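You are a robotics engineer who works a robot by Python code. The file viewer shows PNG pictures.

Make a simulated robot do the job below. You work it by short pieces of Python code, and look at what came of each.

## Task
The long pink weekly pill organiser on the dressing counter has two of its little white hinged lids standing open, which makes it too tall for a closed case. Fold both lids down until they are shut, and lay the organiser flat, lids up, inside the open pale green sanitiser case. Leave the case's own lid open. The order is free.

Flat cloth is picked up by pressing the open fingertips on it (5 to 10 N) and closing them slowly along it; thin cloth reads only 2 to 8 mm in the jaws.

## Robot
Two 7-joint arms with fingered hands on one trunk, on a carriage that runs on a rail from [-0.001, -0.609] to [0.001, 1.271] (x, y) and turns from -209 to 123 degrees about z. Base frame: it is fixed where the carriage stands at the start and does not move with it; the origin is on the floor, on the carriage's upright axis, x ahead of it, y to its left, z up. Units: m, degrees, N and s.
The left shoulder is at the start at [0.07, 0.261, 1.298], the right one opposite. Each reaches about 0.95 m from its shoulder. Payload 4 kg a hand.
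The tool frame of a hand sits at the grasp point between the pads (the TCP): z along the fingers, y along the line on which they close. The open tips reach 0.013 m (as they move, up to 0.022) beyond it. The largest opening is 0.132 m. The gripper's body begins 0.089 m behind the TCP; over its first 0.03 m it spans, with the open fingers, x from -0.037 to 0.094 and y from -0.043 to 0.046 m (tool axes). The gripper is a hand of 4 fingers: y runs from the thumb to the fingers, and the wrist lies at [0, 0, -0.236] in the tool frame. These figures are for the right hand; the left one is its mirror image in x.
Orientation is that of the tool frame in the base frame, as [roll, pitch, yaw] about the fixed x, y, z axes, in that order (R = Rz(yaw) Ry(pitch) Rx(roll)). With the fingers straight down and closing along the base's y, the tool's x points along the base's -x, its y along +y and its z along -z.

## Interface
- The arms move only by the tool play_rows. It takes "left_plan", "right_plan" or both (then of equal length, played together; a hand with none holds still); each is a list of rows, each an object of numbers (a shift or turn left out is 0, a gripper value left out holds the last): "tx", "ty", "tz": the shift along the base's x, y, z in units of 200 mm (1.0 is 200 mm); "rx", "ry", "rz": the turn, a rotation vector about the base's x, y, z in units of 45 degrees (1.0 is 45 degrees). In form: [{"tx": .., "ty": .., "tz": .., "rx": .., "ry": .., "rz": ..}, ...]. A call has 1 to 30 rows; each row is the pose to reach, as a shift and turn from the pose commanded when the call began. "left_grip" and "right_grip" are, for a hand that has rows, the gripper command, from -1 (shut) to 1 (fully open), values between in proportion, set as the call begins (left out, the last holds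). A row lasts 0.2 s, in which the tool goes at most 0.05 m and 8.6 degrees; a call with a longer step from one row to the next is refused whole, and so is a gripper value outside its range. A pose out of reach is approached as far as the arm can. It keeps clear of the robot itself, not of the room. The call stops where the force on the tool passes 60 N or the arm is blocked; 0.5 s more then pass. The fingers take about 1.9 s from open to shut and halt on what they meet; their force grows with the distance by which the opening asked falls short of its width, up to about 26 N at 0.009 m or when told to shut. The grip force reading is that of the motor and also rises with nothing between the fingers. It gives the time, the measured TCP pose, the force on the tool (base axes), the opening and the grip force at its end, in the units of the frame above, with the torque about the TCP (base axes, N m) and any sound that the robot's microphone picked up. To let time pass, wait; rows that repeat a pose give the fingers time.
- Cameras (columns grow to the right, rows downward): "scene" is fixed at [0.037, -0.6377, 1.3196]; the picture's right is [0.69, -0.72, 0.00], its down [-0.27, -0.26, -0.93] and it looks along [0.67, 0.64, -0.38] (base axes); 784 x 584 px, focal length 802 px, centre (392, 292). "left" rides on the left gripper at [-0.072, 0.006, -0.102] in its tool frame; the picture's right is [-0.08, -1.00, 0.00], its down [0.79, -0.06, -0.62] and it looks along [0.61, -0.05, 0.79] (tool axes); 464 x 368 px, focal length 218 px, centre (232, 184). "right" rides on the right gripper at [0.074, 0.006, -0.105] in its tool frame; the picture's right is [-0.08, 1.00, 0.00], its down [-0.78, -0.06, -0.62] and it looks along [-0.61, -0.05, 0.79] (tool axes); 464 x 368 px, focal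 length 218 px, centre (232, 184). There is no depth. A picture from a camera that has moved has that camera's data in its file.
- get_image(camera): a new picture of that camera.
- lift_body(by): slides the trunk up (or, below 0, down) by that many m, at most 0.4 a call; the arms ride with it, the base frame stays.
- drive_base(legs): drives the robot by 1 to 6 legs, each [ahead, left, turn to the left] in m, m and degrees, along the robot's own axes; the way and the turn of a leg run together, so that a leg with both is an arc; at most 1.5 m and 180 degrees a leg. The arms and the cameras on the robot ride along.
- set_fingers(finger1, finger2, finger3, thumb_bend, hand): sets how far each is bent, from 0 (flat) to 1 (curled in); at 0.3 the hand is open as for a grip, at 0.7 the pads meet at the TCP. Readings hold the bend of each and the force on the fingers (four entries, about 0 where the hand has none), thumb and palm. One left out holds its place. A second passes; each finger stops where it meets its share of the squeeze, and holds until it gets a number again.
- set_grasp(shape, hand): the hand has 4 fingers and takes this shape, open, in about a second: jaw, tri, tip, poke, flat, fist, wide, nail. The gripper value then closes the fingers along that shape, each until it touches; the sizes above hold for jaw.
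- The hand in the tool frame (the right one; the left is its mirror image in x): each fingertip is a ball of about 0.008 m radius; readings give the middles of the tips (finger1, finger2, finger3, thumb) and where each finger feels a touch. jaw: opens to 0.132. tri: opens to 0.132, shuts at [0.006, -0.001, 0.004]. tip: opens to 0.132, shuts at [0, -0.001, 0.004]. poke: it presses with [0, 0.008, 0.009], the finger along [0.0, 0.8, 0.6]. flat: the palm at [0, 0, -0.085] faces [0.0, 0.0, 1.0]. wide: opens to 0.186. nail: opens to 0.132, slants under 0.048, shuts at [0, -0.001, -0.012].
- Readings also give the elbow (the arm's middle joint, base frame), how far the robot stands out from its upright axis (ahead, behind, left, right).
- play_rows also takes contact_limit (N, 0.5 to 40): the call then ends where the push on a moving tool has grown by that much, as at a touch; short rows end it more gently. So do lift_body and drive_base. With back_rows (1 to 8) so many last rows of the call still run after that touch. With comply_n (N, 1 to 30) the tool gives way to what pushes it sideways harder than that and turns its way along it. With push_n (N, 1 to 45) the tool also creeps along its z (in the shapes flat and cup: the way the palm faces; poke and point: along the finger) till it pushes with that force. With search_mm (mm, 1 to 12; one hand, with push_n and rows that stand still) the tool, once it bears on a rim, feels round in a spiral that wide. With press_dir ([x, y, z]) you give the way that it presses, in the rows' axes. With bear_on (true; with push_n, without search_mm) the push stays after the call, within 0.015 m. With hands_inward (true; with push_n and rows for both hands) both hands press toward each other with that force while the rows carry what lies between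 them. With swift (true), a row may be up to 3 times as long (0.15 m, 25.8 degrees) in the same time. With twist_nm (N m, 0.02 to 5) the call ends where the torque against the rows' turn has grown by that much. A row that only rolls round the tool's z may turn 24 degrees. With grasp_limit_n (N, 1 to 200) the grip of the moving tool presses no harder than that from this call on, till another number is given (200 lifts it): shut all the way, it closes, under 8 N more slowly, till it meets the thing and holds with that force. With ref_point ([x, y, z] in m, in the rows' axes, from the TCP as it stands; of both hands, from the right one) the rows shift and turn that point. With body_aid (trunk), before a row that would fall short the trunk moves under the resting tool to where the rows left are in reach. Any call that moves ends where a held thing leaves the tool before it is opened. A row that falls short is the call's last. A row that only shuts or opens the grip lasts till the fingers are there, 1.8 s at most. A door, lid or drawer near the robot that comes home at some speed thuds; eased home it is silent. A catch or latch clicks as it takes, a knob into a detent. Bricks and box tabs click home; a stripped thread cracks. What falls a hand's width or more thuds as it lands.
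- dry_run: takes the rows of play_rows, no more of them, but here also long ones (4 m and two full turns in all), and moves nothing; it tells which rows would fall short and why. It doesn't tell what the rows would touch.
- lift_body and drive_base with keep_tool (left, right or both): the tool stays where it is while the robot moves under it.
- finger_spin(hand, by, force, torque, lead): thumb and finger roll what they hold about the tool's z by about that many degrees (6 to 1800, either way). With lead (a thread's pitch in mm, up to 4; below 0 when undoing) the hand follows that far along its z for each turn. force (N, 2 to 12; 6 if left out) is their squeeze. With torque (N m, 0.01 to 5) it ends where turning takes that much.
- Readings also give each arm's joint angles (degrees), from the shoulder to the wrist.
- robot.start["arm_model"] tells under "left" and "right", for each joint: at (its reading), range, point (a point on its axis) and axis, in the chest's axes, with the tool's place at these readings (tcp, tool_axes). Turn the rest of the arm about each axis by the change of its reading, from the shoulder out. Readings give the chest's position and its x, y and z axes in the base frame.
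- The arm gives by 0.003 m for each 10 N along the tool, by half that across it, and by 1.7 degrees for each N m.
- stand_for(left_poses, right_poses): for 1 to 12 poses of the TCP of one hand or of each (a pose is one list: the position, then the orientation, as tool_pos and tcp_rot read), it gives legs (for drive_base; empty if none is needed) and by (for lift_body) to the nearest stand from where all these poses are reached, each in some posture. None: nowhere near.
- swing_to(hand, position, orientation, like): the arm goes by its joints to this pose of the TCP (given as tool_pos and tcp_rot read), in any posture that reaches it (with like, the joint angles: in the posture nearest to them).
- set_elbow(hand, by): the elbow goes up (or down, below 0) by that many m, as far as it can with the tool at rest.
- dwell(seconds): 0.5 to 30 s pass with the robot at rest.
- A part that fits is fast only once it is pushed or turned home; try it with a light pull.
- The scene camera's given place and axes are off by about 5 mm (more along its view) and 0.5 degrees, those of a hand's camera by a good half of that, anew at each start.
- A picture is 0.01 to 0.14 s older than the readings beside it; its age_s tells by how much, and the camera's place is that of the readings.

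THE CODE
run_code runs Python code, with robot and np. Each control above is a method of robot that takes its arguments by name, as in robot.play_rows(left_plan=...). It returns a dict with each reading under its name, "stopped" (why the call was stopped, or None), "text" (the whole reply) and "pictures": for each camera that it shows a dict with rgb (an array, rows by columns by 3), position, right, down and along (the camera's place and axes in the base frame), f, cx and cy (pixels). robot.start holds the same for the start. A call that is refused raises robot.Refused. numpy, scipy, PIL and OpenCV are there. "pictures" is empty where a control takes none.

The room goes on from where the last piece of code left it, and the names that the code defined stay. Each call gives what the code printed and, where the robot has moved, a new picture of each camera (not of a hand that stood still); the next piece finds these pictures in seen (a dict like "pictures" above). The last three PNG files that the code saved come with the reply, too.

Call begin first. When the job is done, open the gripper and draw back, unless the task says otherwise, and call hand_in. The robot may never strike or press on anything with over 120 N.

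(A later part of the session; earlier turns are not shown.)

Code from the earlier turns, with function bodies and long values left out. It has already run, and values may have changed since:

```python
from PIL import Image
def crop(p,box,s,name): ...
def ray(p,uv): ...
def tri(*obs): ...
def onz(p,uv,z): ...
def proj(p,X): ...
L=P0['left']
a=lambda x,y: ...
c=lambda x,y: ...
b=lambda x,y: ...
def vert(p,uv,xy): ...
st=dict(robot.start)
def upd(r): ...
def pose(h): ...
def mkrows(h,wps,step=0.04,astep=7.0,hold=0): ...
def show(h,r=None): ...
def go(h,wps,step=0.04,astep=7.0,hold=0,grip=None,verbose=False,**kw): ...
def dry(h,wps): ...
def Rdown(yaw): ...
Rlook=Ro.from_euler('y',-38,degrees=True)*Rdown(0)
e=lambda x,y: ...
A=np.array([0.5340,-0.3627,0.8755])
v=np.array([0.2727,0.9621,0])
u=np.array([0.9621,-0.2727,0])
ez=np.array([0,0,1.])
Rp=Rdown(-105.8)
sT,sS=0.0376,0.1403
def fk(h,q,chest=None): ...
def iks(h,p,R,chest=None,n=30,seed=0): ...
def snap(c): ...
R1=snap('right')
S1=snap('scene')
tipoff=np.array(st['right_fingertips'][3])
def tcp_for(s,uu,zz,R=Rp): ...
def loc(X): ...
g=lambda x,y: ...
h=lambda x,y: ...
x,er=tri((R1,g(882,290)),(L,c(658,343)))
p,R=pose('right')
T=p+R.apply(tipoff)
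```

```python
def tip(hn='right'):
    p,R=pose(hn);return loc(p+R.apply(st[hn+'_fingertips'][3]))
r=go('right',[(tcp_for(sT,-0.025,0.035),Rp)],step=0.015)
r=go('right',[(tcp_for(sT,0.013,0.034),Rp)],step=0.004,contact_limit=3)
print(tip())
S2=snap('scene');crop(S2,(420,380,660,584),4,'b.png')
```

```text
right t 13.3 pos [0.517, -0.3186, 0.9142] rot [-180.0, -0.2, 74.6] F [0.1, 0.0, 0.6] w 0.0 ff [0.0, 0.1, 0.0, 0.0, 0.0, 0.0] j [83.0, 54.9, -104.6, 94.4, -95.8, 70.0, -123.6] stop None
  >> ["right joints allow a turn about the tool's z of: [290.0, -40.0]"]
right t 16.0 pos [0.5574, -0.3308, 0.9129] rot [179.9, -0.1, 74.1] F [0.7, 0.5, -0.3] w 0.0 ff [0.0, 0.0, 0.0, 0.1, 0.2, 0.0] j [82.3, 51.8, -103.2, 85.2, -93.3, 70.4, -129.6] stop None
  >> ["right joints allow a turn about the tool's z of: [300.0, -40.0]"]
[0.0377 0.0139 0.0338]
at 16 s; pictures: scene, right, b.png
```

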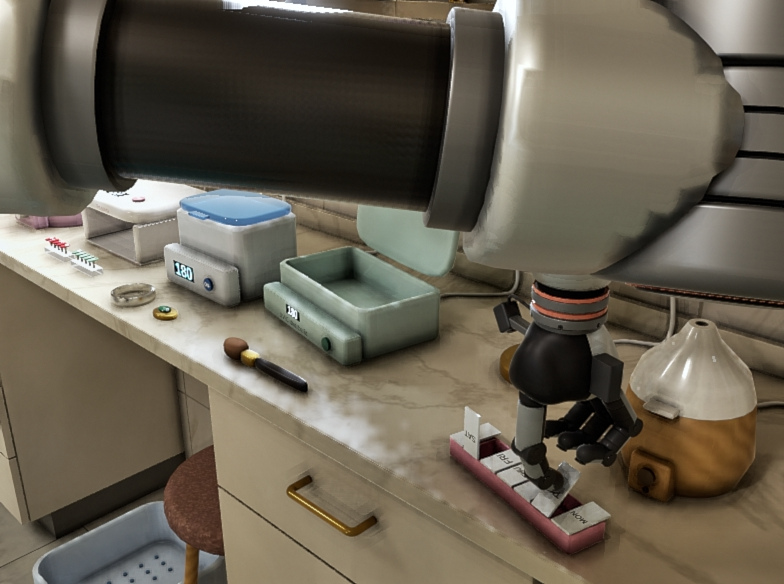

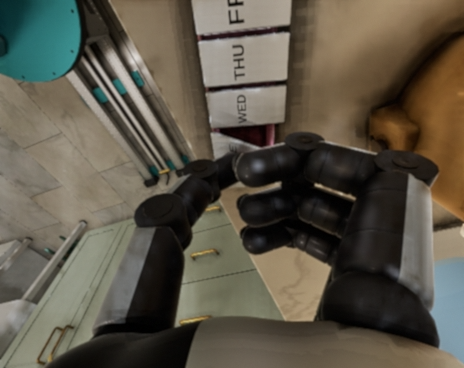

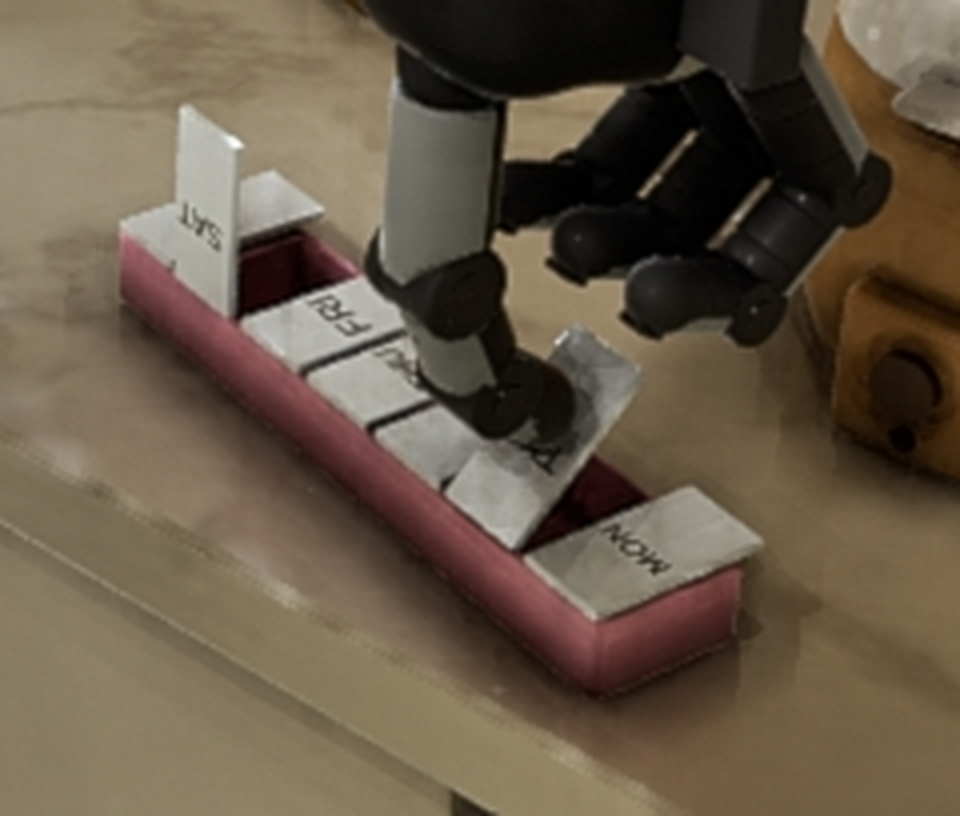

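```python
r=go('right',[(tcp_for(sT,0.024,0.029),Rp),(tcp_for(sT,0.031,0.020),Rp)],step=0.004,contact_limit=4)
print(tip())
r=go('right',[(tcp_for(sT,0.032,0.005),Rp)],step=0.0015,contact_limit=5)
print(tip())
S2=snap('scene');crop(S2,(420,380,660,584),4,'b.png')
```

```text
right t 17.5 pos [0.5729, -0.3347, 0.8993] rot [180.0, -0.1, 74.1] F [0.6, 0.2, 0.0] w 0.0 ff [0.0, 0.0, 0.1, 0.1, 0.0, 0.0] j [80.7, 49.9, -102.8, 80.4, -92.6, 69.4, -132.5] stop None
  >> ["right joints allow a turn about the tool's z of: [300.0, -40.0]", 'heard: click']
[0.0382 0.0299 0.0202]
right t 19.1 pos [0.5745, -0.3365, 0.8978] rot [-179.8, 0.3, 74.1] F [-1.1, 0.4, 1.9] w 0.0 ff [0.0, 0.1, 0.0, 0.0, 1.3, 0.0] j [80.6, 49.5, -102.9, 79.8, -92.7, 69.6, -132.7] stop stopped in row 5 (right hand): the force on the tool changed by as much as was asked; the commanded pose now lies on the row's line, as far along as the tool got
  >> ["right joints allow a turn about the tool's z of: [300.0, -40.0]", "stopped in row 5 (right hand): the force on the tool changed by as much as was asked; the commanded pose now lies on the row's line, as far along as the tool got"]
[0.0368 0.0319 0.0187]
at 19 s; pictures: scene, right, b.png
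```

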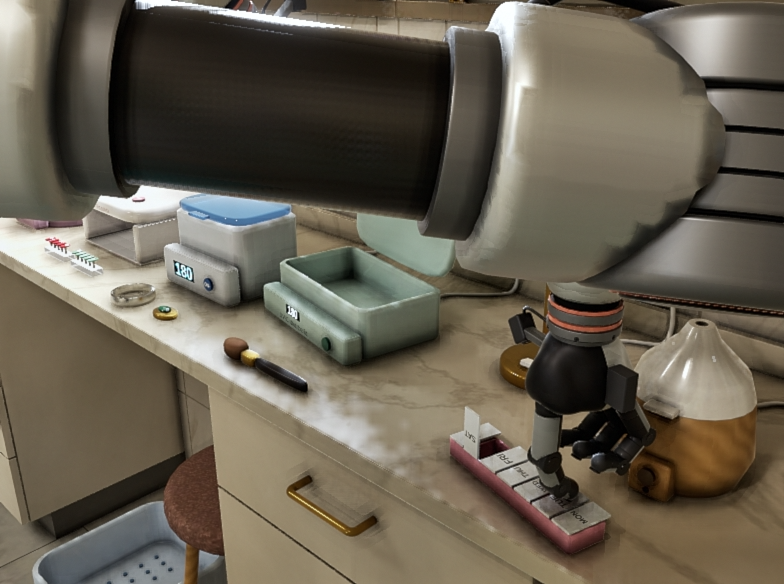

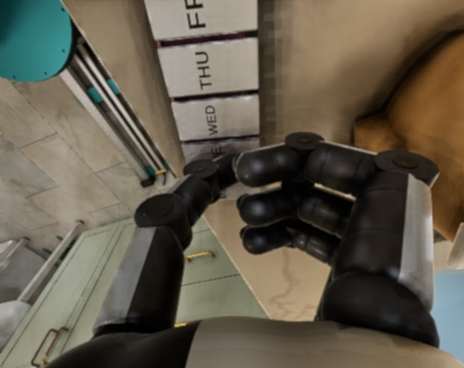

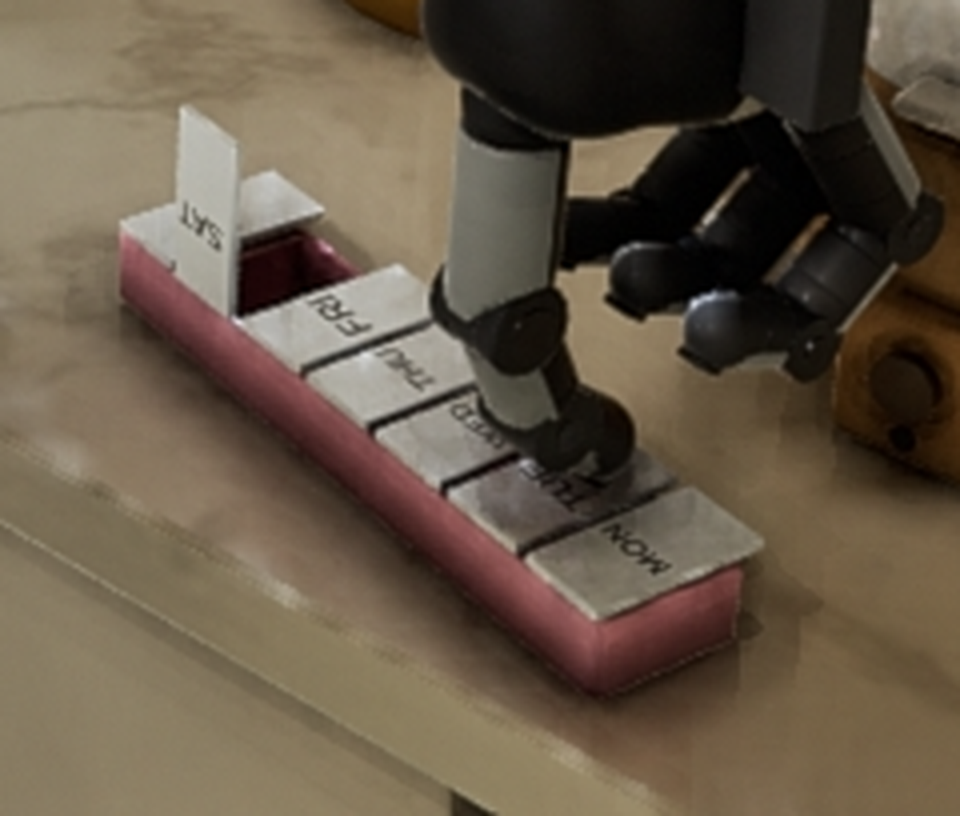

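```python
r=go('right',[(tcp_for(sT,0.031,0.04),Rp),(tcp_for(sT,-0.03,0.065),Rp),(tcp_for(sS,-0.032,0.065),Rp)],step=0.02,hold=1)
print(tip())
R2=snap('right');S2=snap('scene');crop(S2,(400,360,640,584),4,'b.png');crop(R2,(170,0,370,200),4,'a.png')
```

```text
right t 21.8 pos [0.5399, -0.2183, 0.9443] rot [-180.0, 0.0, 74.1] F [0.1, 0.3, -0.3] w 0.0 ff [0.0, 0.0, 0.0, 0.0, 0.1, 0.1] j [84.9, 42.0, -101.8, 91.8, -94.4, 74.9, -113.3] stop None
  >> ["right joints allow a turn about the tool's z of: [280.0, -50.0]"]
[ 0.1411 -0.0336  0.0652]
at 22 s; pictures: scene, right, b.png, a.png
```

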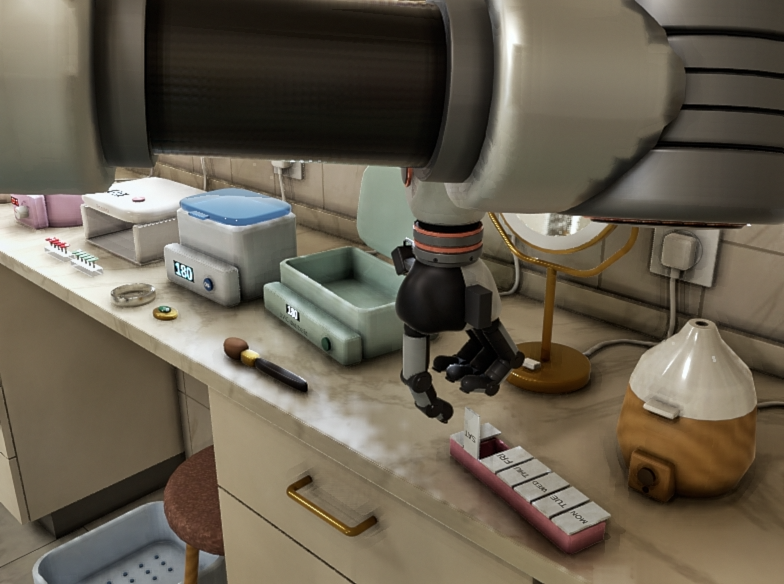

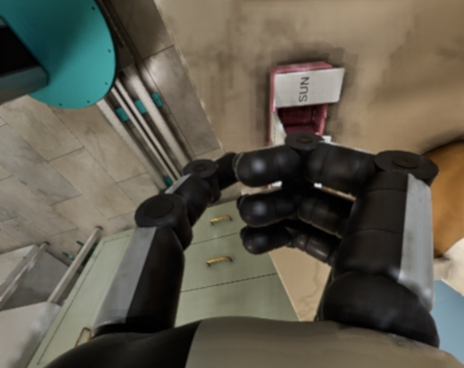

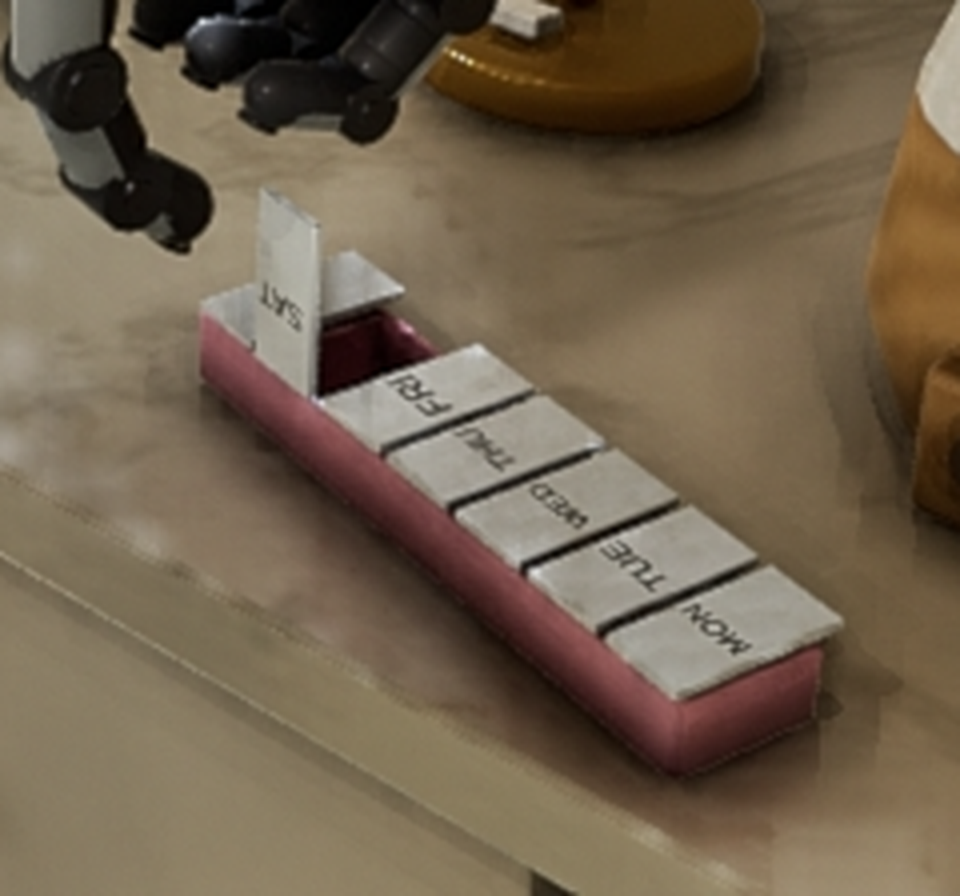

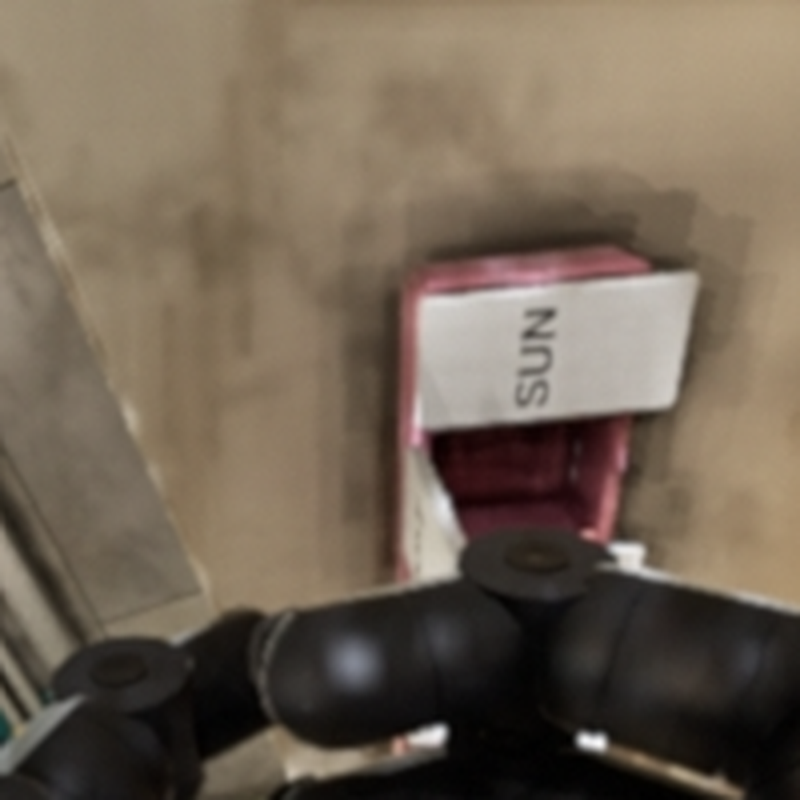

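```python
k=lambda x,y:(170+x/4,y/4)
for z in (0.880,0.884):
  print([loc(onz(R2,k(*l),z)) for l in [(418,297),(698,271),(677,405),(422,430)]])
  print([loc(onz(R1,g(*l),z)) for l in [(622,178),(910,153),(882,290),(616,314)]])
r=go('right',[(tcp_for(sS,-0.022,0.039),Rp)],step=0.015)
r=go('right',[(tcp_for(sS,0.013,0.037),Rp),(tcp_for(sS,0.024,0.030),Rp),(tcp_for(sS,0.031,0.021),Rp)],step=0.004,contact_limit=4)
print(tip())
if not r['stopped']:
    r=go('right',[(tcp_for(sS,0.032,0.008),Rp)],step=0.0015,contact_limit=5)
print(tip())
S2=snap('scene');crop(S2,(420,380,660,584),4,'b.png')
```

```text
[array([0.1779, 0.002 , 0.0045]), array([0.1781, 0.0497, 0.0045]), array([0.1554, 0.0511, 0.0045]), array([0.1545, 0.0037, 0.0045])]
[array([0.0754, 0.0029, 0.0045]), array([0.0755, 0.051 , 0.0045]), array([0.0527, 0.0521, 0.0045]), array([0.052 , 0.0035, 0.0045])]
[array([0.1787, 0.0013, 0.0085]), array([0.179 , 0.0479, 0.0085]), array([0.1568, 0.0493, 0.0085]), array([0.1559, 0.003 , 0.0085])]
[array([0.0763, 0.0021, 0.0085]), array([0.0764, 0.049 , 0.0085]), array([0.0541, 0.05  , 0.0085]), array([0.0535, 0.0026, 0.0085])]
right t 22.6 pos [0.5507, -0.2229, 0.9168] rot [-179.9, -0.1, 74.2] F [-0.4, 0.1, -0.3] w 0.0 ff [0.0, 0.1, 0.0, 0.0, 0.1, 0.1] j [82.3, 40.7, -102.2, 87.7, -95.3, 72.6, -115.7] stop None
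  >> ["right joints allow a turn about the tool's z of: [290.0, -50.0]"]
right t 26.2 pos [0.6028, -0.2371, 0.8999] rot [179.9, -0.1, 74.5] F [0.2, 0.1, -0.2] w 0.0 ff [0.0, 0.0, 0.1, 0.0, 0.1, 0.0] j [80.3, 36.9, -101.0, 74.7, -93.4, 71.7, -125.3] stop None
  >> ["right joints allow a turn about the tool's z of: [300.0, -40.0]", 'heard: click']
[0.1402 0.032  0.0208]
right t 27.8 pos [0.6037, -0.2368, 0.8995] rot [179.8, -0.1, 74.4] F [0.4, 1.2, 0.9] w 0.0 ff [0.0, 0.1, 0.0, 0.0, 0.7, 0.0] j [80.1, 36.9, -101.0, 74.6, -93.6, 71.5, -125.4] stop stopped in row 5 (right hand): the force on the tool changed by as much as was asked; the commanded pose now lies on the row's line, as far along as the tool got
  >> ["right joints allow a turn about the tool's z of: [300.0, -40.0]", "stopped in row 5 (right hand): the force on the tool changed by as much as was asked; the commanded pose now lies on the row's line, as far along as the tool got"]
[0.1407 0.0328 0.0204]
at 28 s; pictures: scene, right, b.png
```

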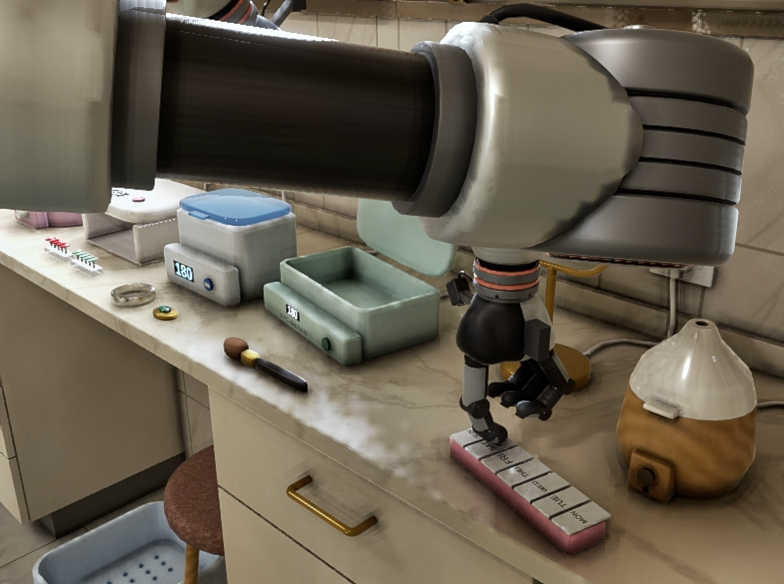

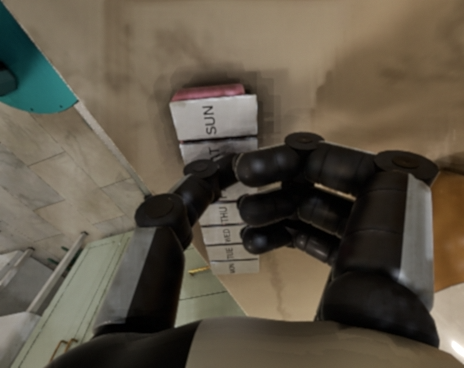

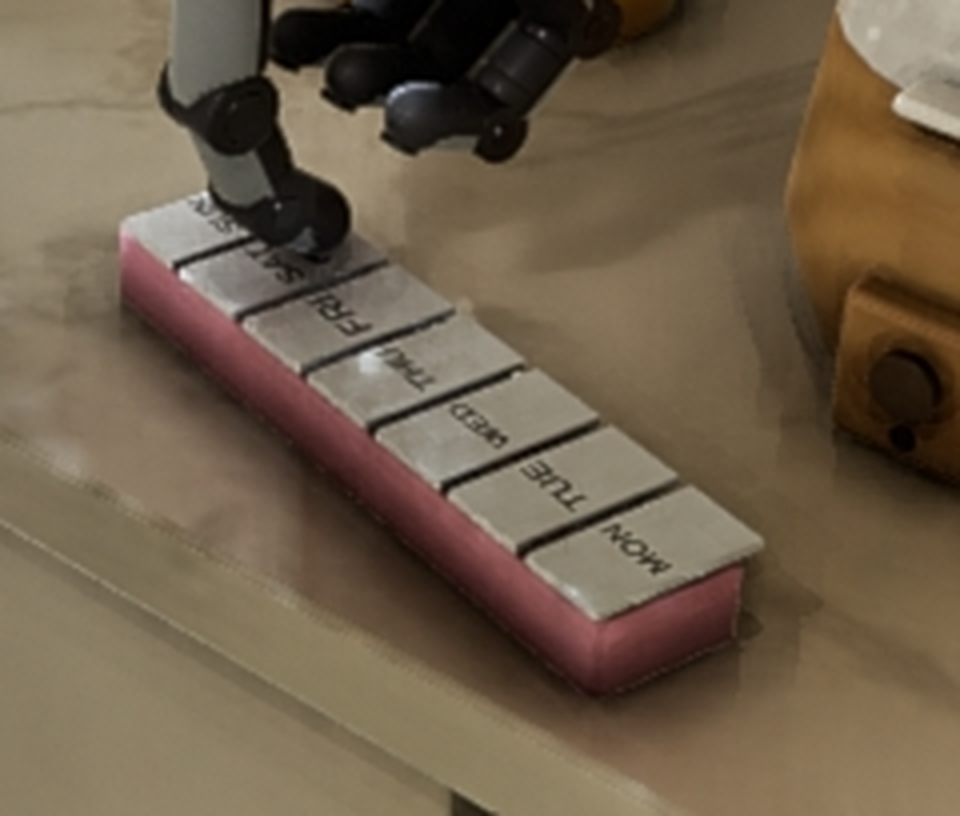

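```python
r=go('right',[(tcp_for(sS,0.031,0.04),Rp),(tcp_for(0.09,0.0,0.10),Rp)],step=0.02)
r=upd(robot.set_grasp(shape='jaw',hand='right'))
def gv(w): return float(np.clip(2*w/0.132-1,-1,1))
r=go('right',[(None,None)],hold=6,grip=gv(0.048))
print(st['right_fingertips'],st['right_bend'])
S3=snap('scene');R3=snap('right');crop(S3,(400,220,660,570),3,'b.png');crop(R3,(60,0,460,368),2.5,'a.png')
```

```text
right t 29.5 pos [0.5591, -0.2772, 0.9776] rot [179.7, 0.0, 74.0] F [0.0, -0.2, 0.0] w 0.0 ff [0.1, 0.0, 0.0, 0.0, 0.1, 0.0] j [87.0, 48.4, -99.4, 90.3, -92.3, 78.3, -121.6] stop None
  >> ["right joints allow a turn about the tool's z of: [290.0, -50.0]"]
right t 33.7 pos [0.5589, -0.2772, 0.9773] rot [179.7, 0.1, 74.0] F [-0.1, 0.5, 0.1] w 0.048 ff [0.0, 0.0, 0.0, 0.0, 0.0, 0.1] j [87.0, 48.3, -99.4, 90.2, -92.3, 78.3, -121.7] stop None
  >> ["right joints allow a turn about the tool's z of: [290.0, -50.0]"]
[[0.0225, 0.0313, 0.0057], [0.0002, 0.0311, 0.0049], [-0.0234, 0.0318, 0.0048], [0.0008, -0.033, 0.0027]] [0.55, 0.56, 0.56, 0.55]
at 34 s; pictures: scene, right, b.png, a.png
```

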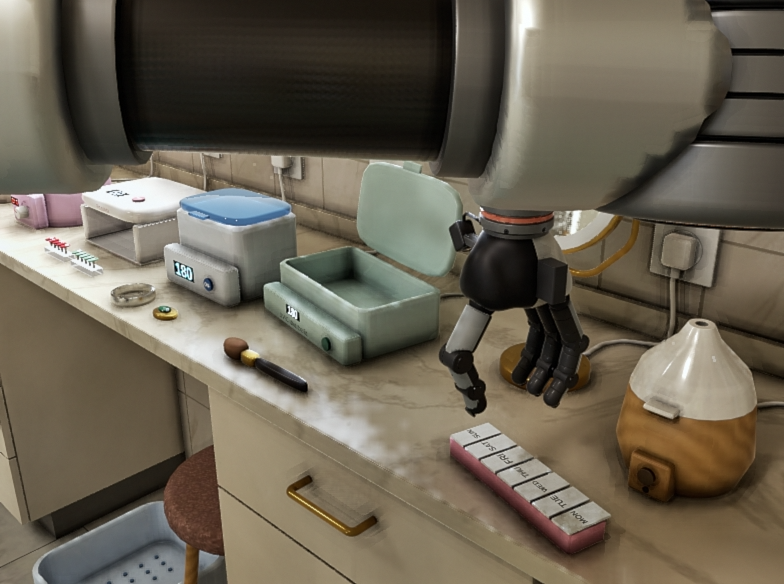

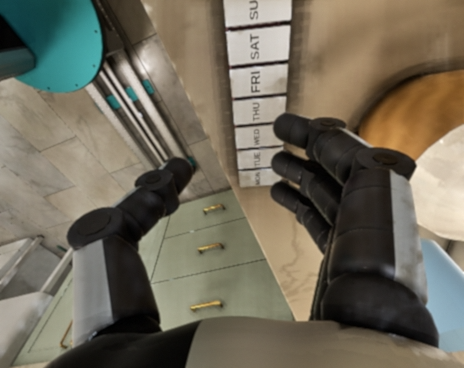

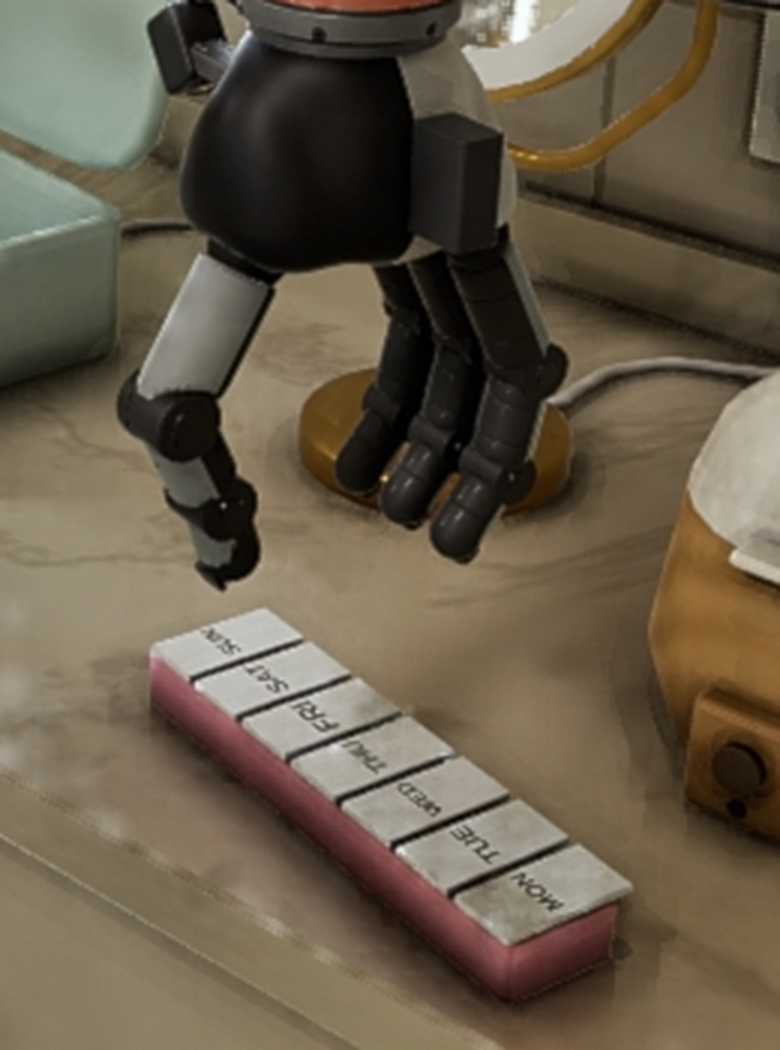

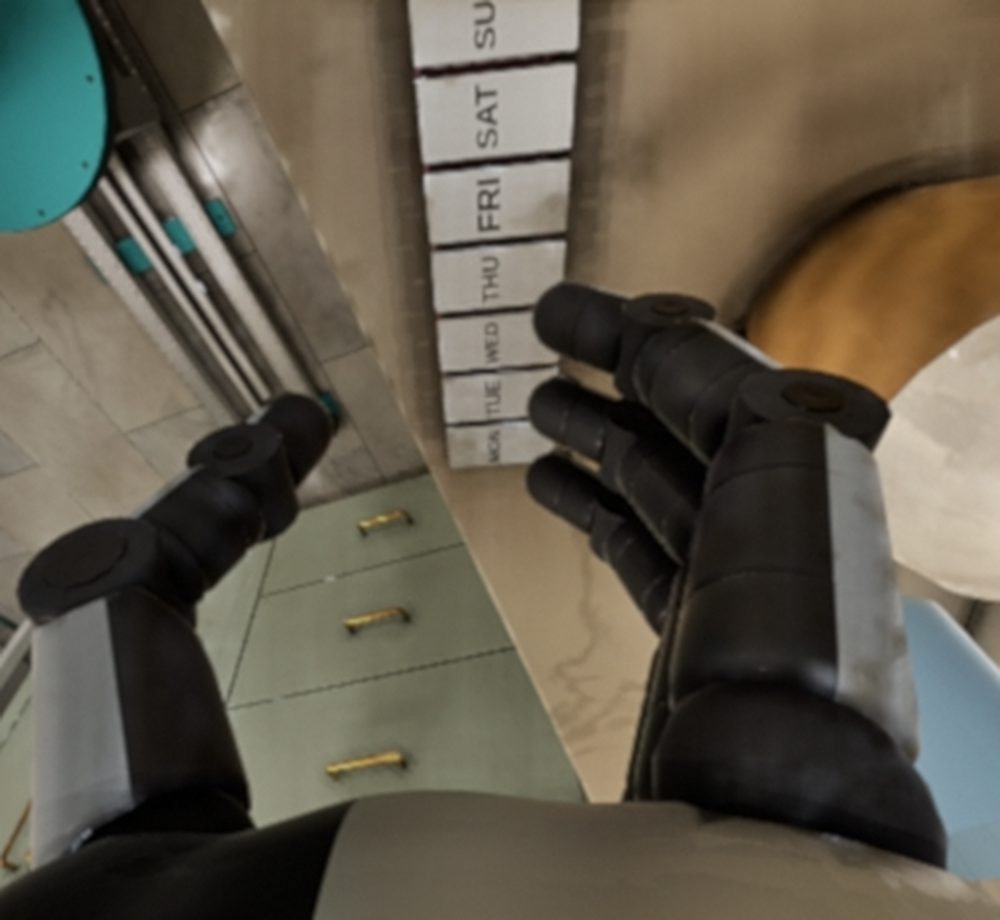

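```python
p,R=pose('right')
def ontoolx(pic,uv,x,p=p,R=R):
    o,d=ray(pic,uv);o=R.inv().apply(o-p);d=R.inv().apply(d);return o+d*(x-o[0])/d[0]
m=lambda x,y:(60+x/2.5,y/2.5)
n_=lambda x,y:(400+x/3,220+y/3)
print('R cam')
for n,l,x in [('th pip',(88,563),0.012),('th pip out',(20,590),0.012),('th dip',(232,448),0.011),('th dip out',(188,458),0.011),('th tip',(300,425),0),('f1 tip',(570,318),0.0225),('f1 dip',(668,306),0.033),('f1 dip out',(714,312),0.033),('f1 pip',(812,397),0.034),('f1 pip out',(888,412),0.034),('f2 tip',(560,408),0),('f3 tip',(553,480),-0.0234)]:
    print(n,ontoolx(R3,m(*l),x))
print('scene')
for n,l,x in [('th pip',(192,428),-0.012),('th dip',(235,515),-0.011),('th tip',(232,556),0),('f3 tip',(455,535),-0.0234),('f3 dip',(519,481),-0.033),('f3 pip',(552,368),-0.034),('f2 tip',(403,502),0)]:
    print(n,ontoolx(S3,n_(*l),x))
for z in (0.882,0.886):
  print([loc(onz(R3,m(*l),z)) for l in [(415,70),(578,52),(449,466),(432,248),(567,238)]])
```

```text
R cam
th pip [ 0.012  -0.0535 -0.0458]
th pip out [ 0.012  -0.0618 -0.0507]
th dip [ 0.011  -0.0392 -0.0154]
th dip out [ 0.011  -0.0475 -0.0179]
th tip [ 0.     -0.0322  0.0081]
f1 tip [0.0225 0.0328 0.0096]
f1 dip [ 0.033   0.0449 -0.0115]
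f1 dip out [ 0.033   0.0514 -0.0153]
f1 pip [ 0.034   0.0516 -0.0445]
f1 pip out [ 0.034   0.0582 -0.0488]
f2 tip [0.     0.0319 0.0082]
f3 tip [-0.0234  0.0318  0.0087]
scene
th pip [-0.012  -0.0572 -0.0411]
th dip [-0.011  -0.0407 -0.0088]
th tip [-0.     -0.0329  0.0122]
f3 tip [-0.0234  0.0307  0.0123]
f3 dip [-0.033   0.0449 -0.0062]
f3 pip [-0.034   0.0528 -0.0412]
f2 tip [0.     0.0304 0.0123]
[array([0.1546, 0.0021, 0.0065]), array([0.155 , 0.0501, 0.0065]), array([0.0029, 0.0034, 0.0065]), array([0.1027, 0.0032, 0.0065]), array([0.1023, 0.0509, 0.0065])]
[array([0.1548, 0.0022, 0.0105]), array([0.1552, 0.0493, 0.0105]), array([0.0061, 0.0035, 0.0105]), array([0.104 , 0.0032, 0.0105]), array([0.1035, 0.05  , 0.0105])]
at 34 s; pictures: none, as the robot has not moved
```

```python
V=[]
for i,P in enumerate([(0.655,0.13,1.05),(0.76,0.12,1.06)]):
    r=go('left',[(P,Rlook)],step=0.03,hold=2)
    V.append(snap('left'))
    crop(V[-1],(90,0,400,290),3.5,'v%d.png'%i)
```

```text
left t 35.3 pos [0.6553, 0.1295, 1.049] rot [-180.0, 37.7, -179.9] F [1.1, -0.4, 0.2] w 0.1317 ff [0.0, 0.0, 0.1, 0.0, 0.0, 0.1] j [106.7, 27.3, -117.2, 98.4, -117.9, 58.7, -6.1] stop None
  >> ["left joints allow a turn about the tool's z of: [180.0, -230.0]"]
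left t 36.8 pos [0.7604, 0.1215, 1.0608] rot [-180.0, 38.4, -179.8] F [0.4, 0.6, -1.0] w 0.1317 ff [0.0, 0.0, 0.0, 0.1, 0.1, 0.0] j [101.7, 20.7, -114.5, 73.5, -108.9, 52.3, -25.0] stop None
  >> ["left joints allow a turn about the tool's z of: [150.0, -210.0]"]
at 37 s; pictures: scene, left, v0.png, v1.png
```

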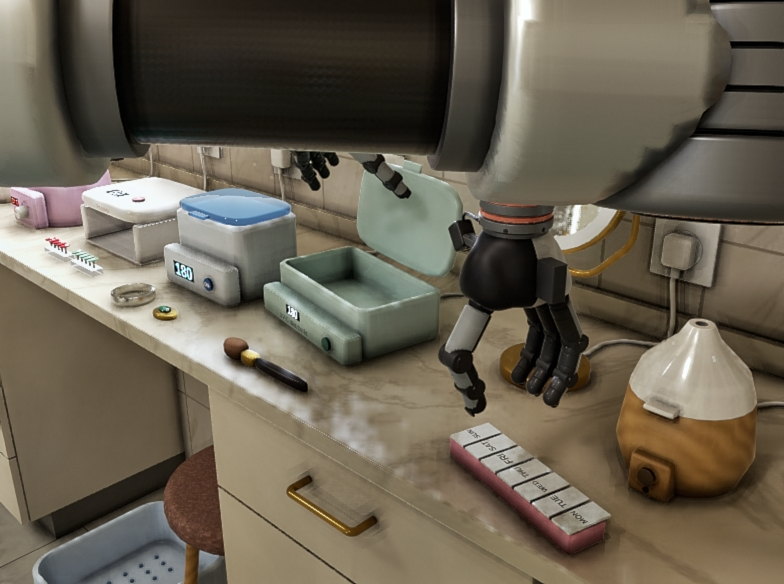

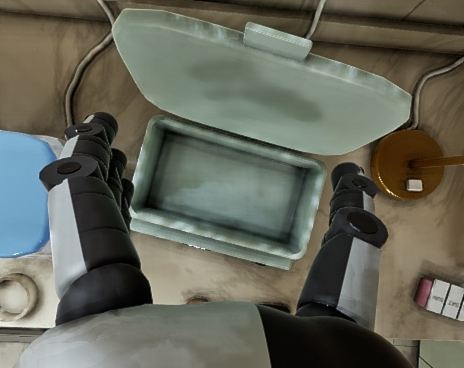

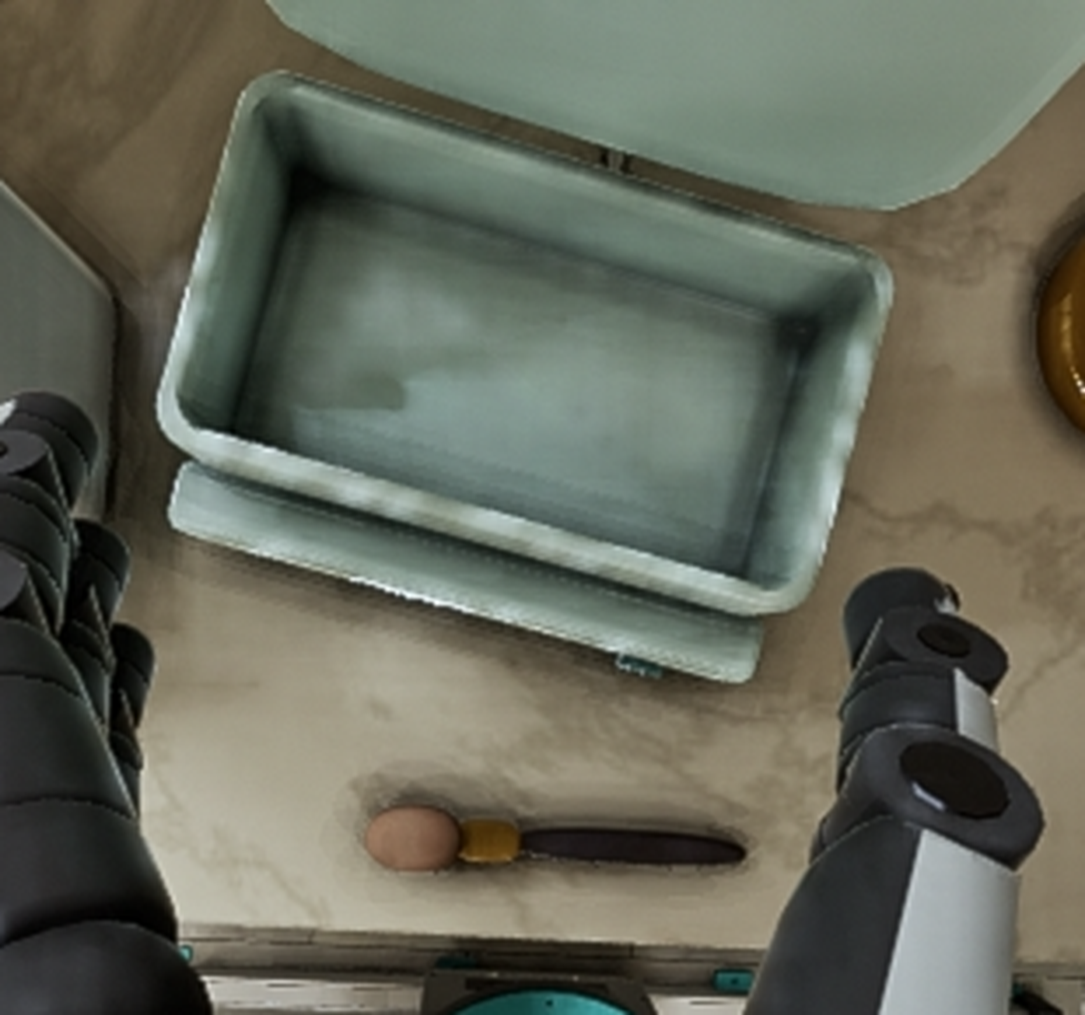

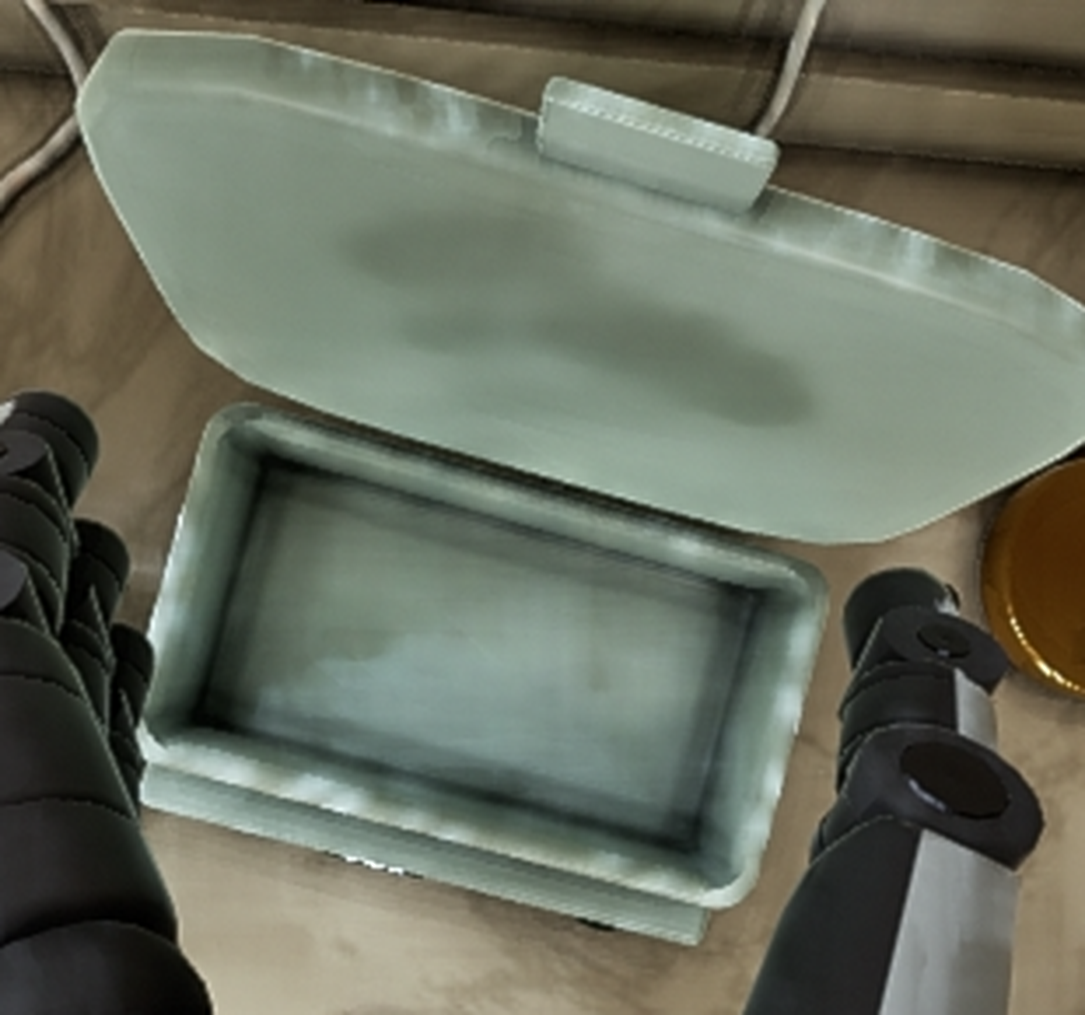

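```python
r=go('left',[((0.62,0.15,1.12),Rlook)],step=0.03)
w=lambda x,y:(90+x/3.5,y/3.5)
Cc=np.array([0.7515,0.1158,0]);th=np.radians(11);vc=np.array([np.sin(th),np.cos(th),0]);uc=np.array([np.cos(th),-np.sin(th),0])
def lc(X): d=np.array(X)-Cc;return np.array([d@vc,d@uc,d[2]])
for n,p0,p1 in [('rimBL',(252,82),(222,410)),('rimBR',(886,264),(822,572)),('rimFR',(800,606),(738,902)),('flBL',(293,172),(264,458)),('flBR',(805,322),(760,592)),('panelFL',(172,525),(142,800)),('panelFR',(750,680),(698,944)),('lidBR',(893,208),(884,541))]:
    x,er=tri((V[0],w(*p0)),(V[1],w(*p1)));print(n,x,lc(x),er)
import cv2
def overlay(pic,box,s,name,segs):
    im=np.array(Image.fromarray(pic['rgb']).crop(box).resize((int((box[2]-box[0])*s),int((box[3]-box[1])*s)),Image.LANCZOS))
    for poly,col in segs:
        pts=np.array([(proj(pic,X)-box[:2])*s for X in poly]).astype(np.int32)
        cv2.polylines(im,[pts],True,col,1,cv2.LINE_AA)
    Image.fromarray(im).save(name)
def rect(hl,hw,z,ds=0,du=0): return [Cc+(ds+a*hl)*vc+(du+b*hw)*uc+z*ez for a,b in[(1,1),(1,-1),(-1,-1),(-1,1)]]
segs=[(rect(0.103,0.055,0.928),(255,0,0)),(rect(0.103,0.055,0.875),(255,255,0))]
overlay(V[0],(120,0,360,200),4.5,'v0.png',segs);overlay(V[1],(110,90,350,290),4.5,'v1.png',segs)
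```

```text
left t 38.5 pos [0.6201, 0.1496, 1.12] rot [-179.9, 38.1, 179.7] F [-0.1, -0.3, -0.4] w 0.1317 ff [0.1, 0.0, 0.0, 0.1, 0.0, 0.0] j [115.7, 33.2, -116.1, 107.4, -111.8, 62.5, -8.3] stop None
  >> ["left joints allow a turn about the tool's z of: [170.0, -230.0]"]
rimBL [0.8336 0.2182 0.9089] [0.1162 0.0611 0.9089] [0.0007, 0.0007]
rimBR [ 0.7909 -0.0053  0.909 ] [-0.1114  0.0618  0.909 ] [0.0001, 0.0001]
rimFR [0.668  0.0194 0.912 ] [-0.1105 -0.0636  0.912 ] [0.0004, 0.0004]
flBL [0.8258 0.2119 0.8725] [0.1086 0.0546 0.8725] [0.0007, 0.0007]
flBR [0.7859 0.0039 0.8697] [-0.1033  0.0551  0.8697] [0.0016, 0.0016]
panelFL [0.6856 0.249  0.8764] [ 0.1181 -0.0901  0.8764] [0.0001, 0.0001]
panelFR [0.6401 0.0227 0.8797] [-0.1127 -0.0916  0.8797] [0.0, 0.0]
lidBR [ 0.7983 -0.0033  0.9346] [-0.1079  0.0687  0.9346] [0.0092, 0.0092]
at 39 s; pictures: scene, left, v0.png, v1.png
```

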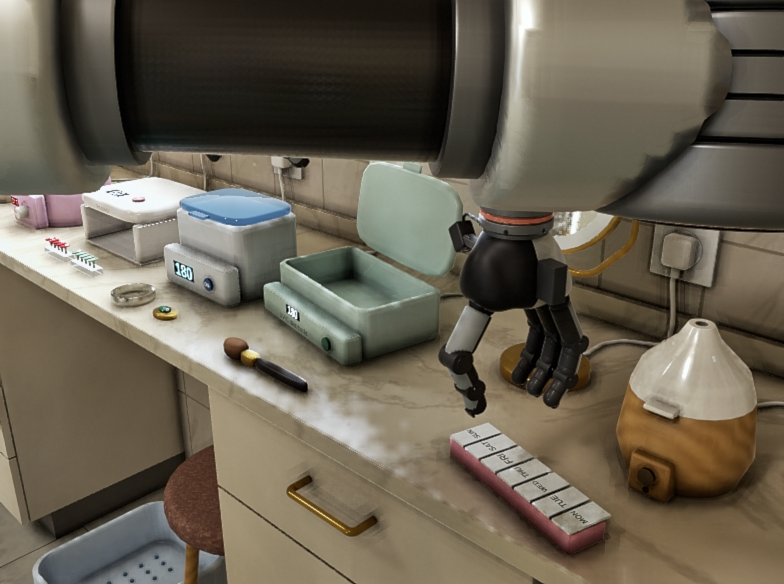

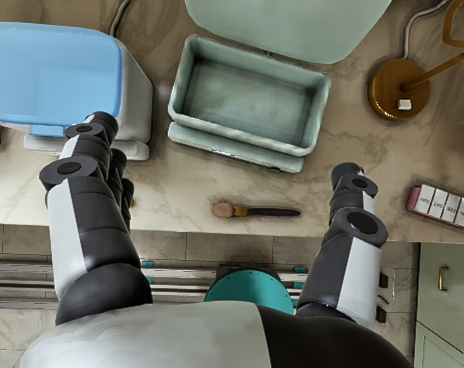

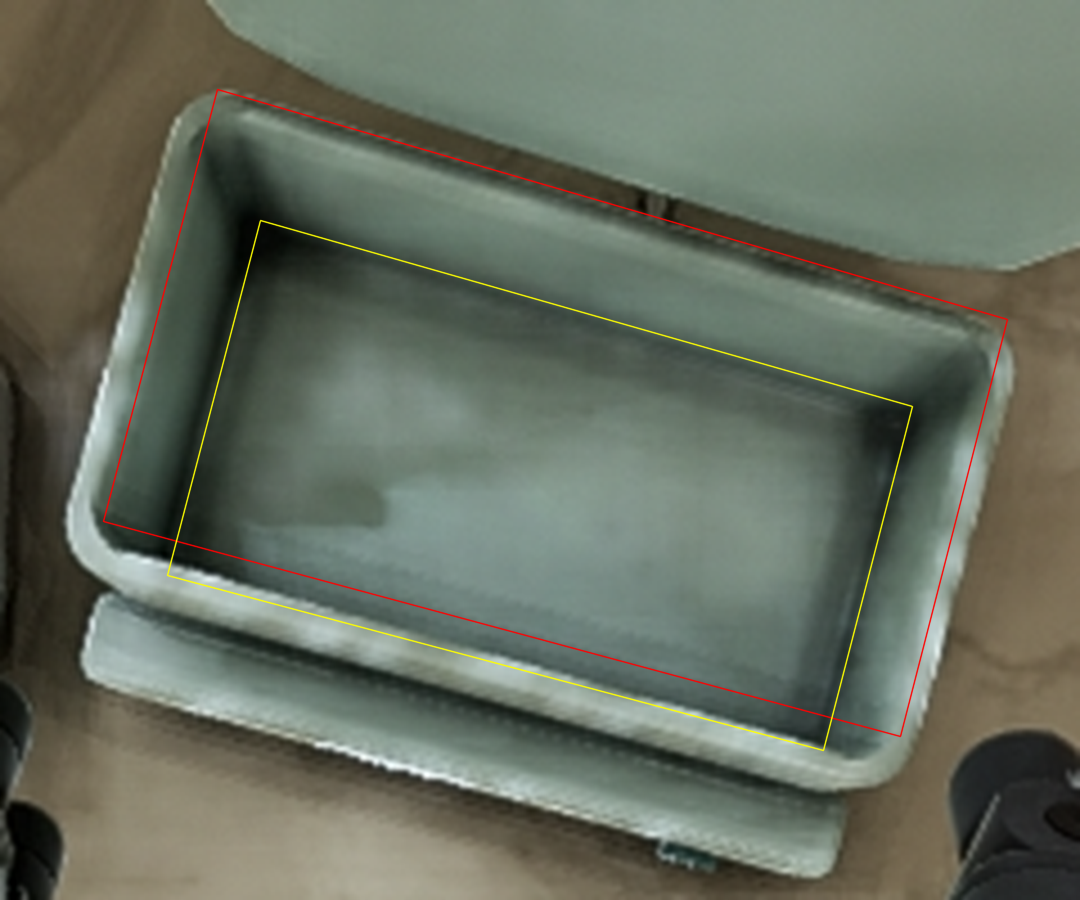

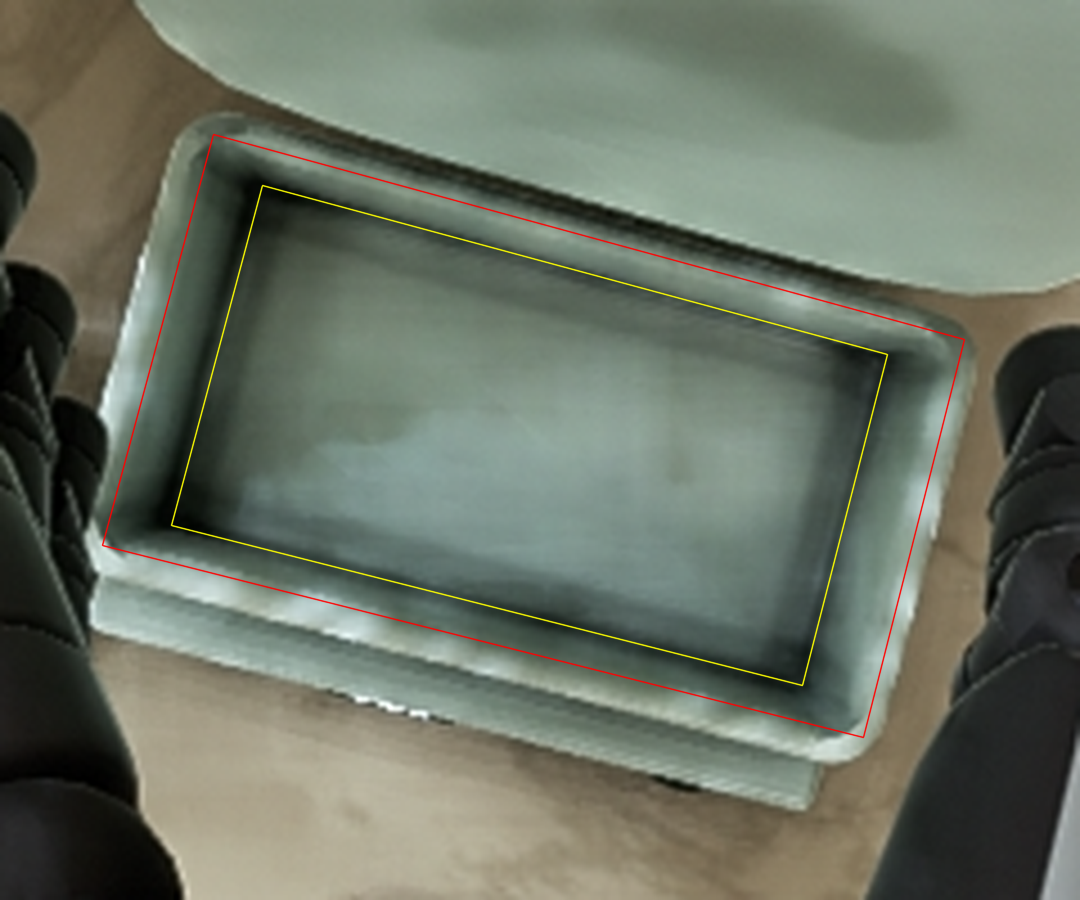

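```python
Cc=np.array([0.7515,0.1175,0])
Rc=Rdown(-101)
dry('left',[((0.68,0.13,1.10),Rc),(Cc+[0,0,1.0],Rc),(Cc+[0,0,0.87],Rc)])
r=go('left',[((0.68,0.13,1.10),Rc)],grip=gv(0.02))
r=go('left',[(Cc+[0,0,1.0],Rc)],step=0.025,hold=1)
```

```text
left hand would fall short: row 5, 6 (row 5: joint 7 at its end (1 is at the shoulder); short by 0.007 m and 0.0 degrees; the last pose is in reach with the trunk moved by -0.05 m; with body_aid the robot looks for a place from which the rows are in reach)
left fingertips at the last pose, as now bent (base frame): [[0.819, 0.081, 0.865], [0.824, 0.103, 0.865], [0.828, 0.126, 0.865], [0.677, 0.132, 0.866]]
left t 42.2 pos [0.6795, 0.1297, 1.1002] rot [-179.7, 0.0, 79.0] F [-0.5, -0.7, -0.3] w 0.0213 ff [0.0, 0.0, 0.1, 0.0, 0.0, 0.0] j [101.7, 17.6, -109.9, 55.1, -71.3, 83.5, -156.6] stop None
  >> ["left joints allow a turn about the tool's z of: [10.0, -330.0]"]
left t 43.6 pos [0.7459, 0.1197, 1.0076] rot [179.7, -0.2, 79.0] F [0.0, -0.2, 0.0] w 0.0213 ff [0.2, 0.1, 0.0, 0.0, 0.0, 0.0] j [88.4, 3.4, -107.6, 22.4, -74.3, 81.6, -172.9] stop None
  >> ['left hand out of reach, approached as far as the arm can: row 5 (row 5: joint 7 at its end (1 is at the shoulder); short by 0.009 m and 0.0 degrees)', "left joints allow a turn about the tool's z of: [0.0, -340.0]"]
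at 44 s; pictures: scene, left
```

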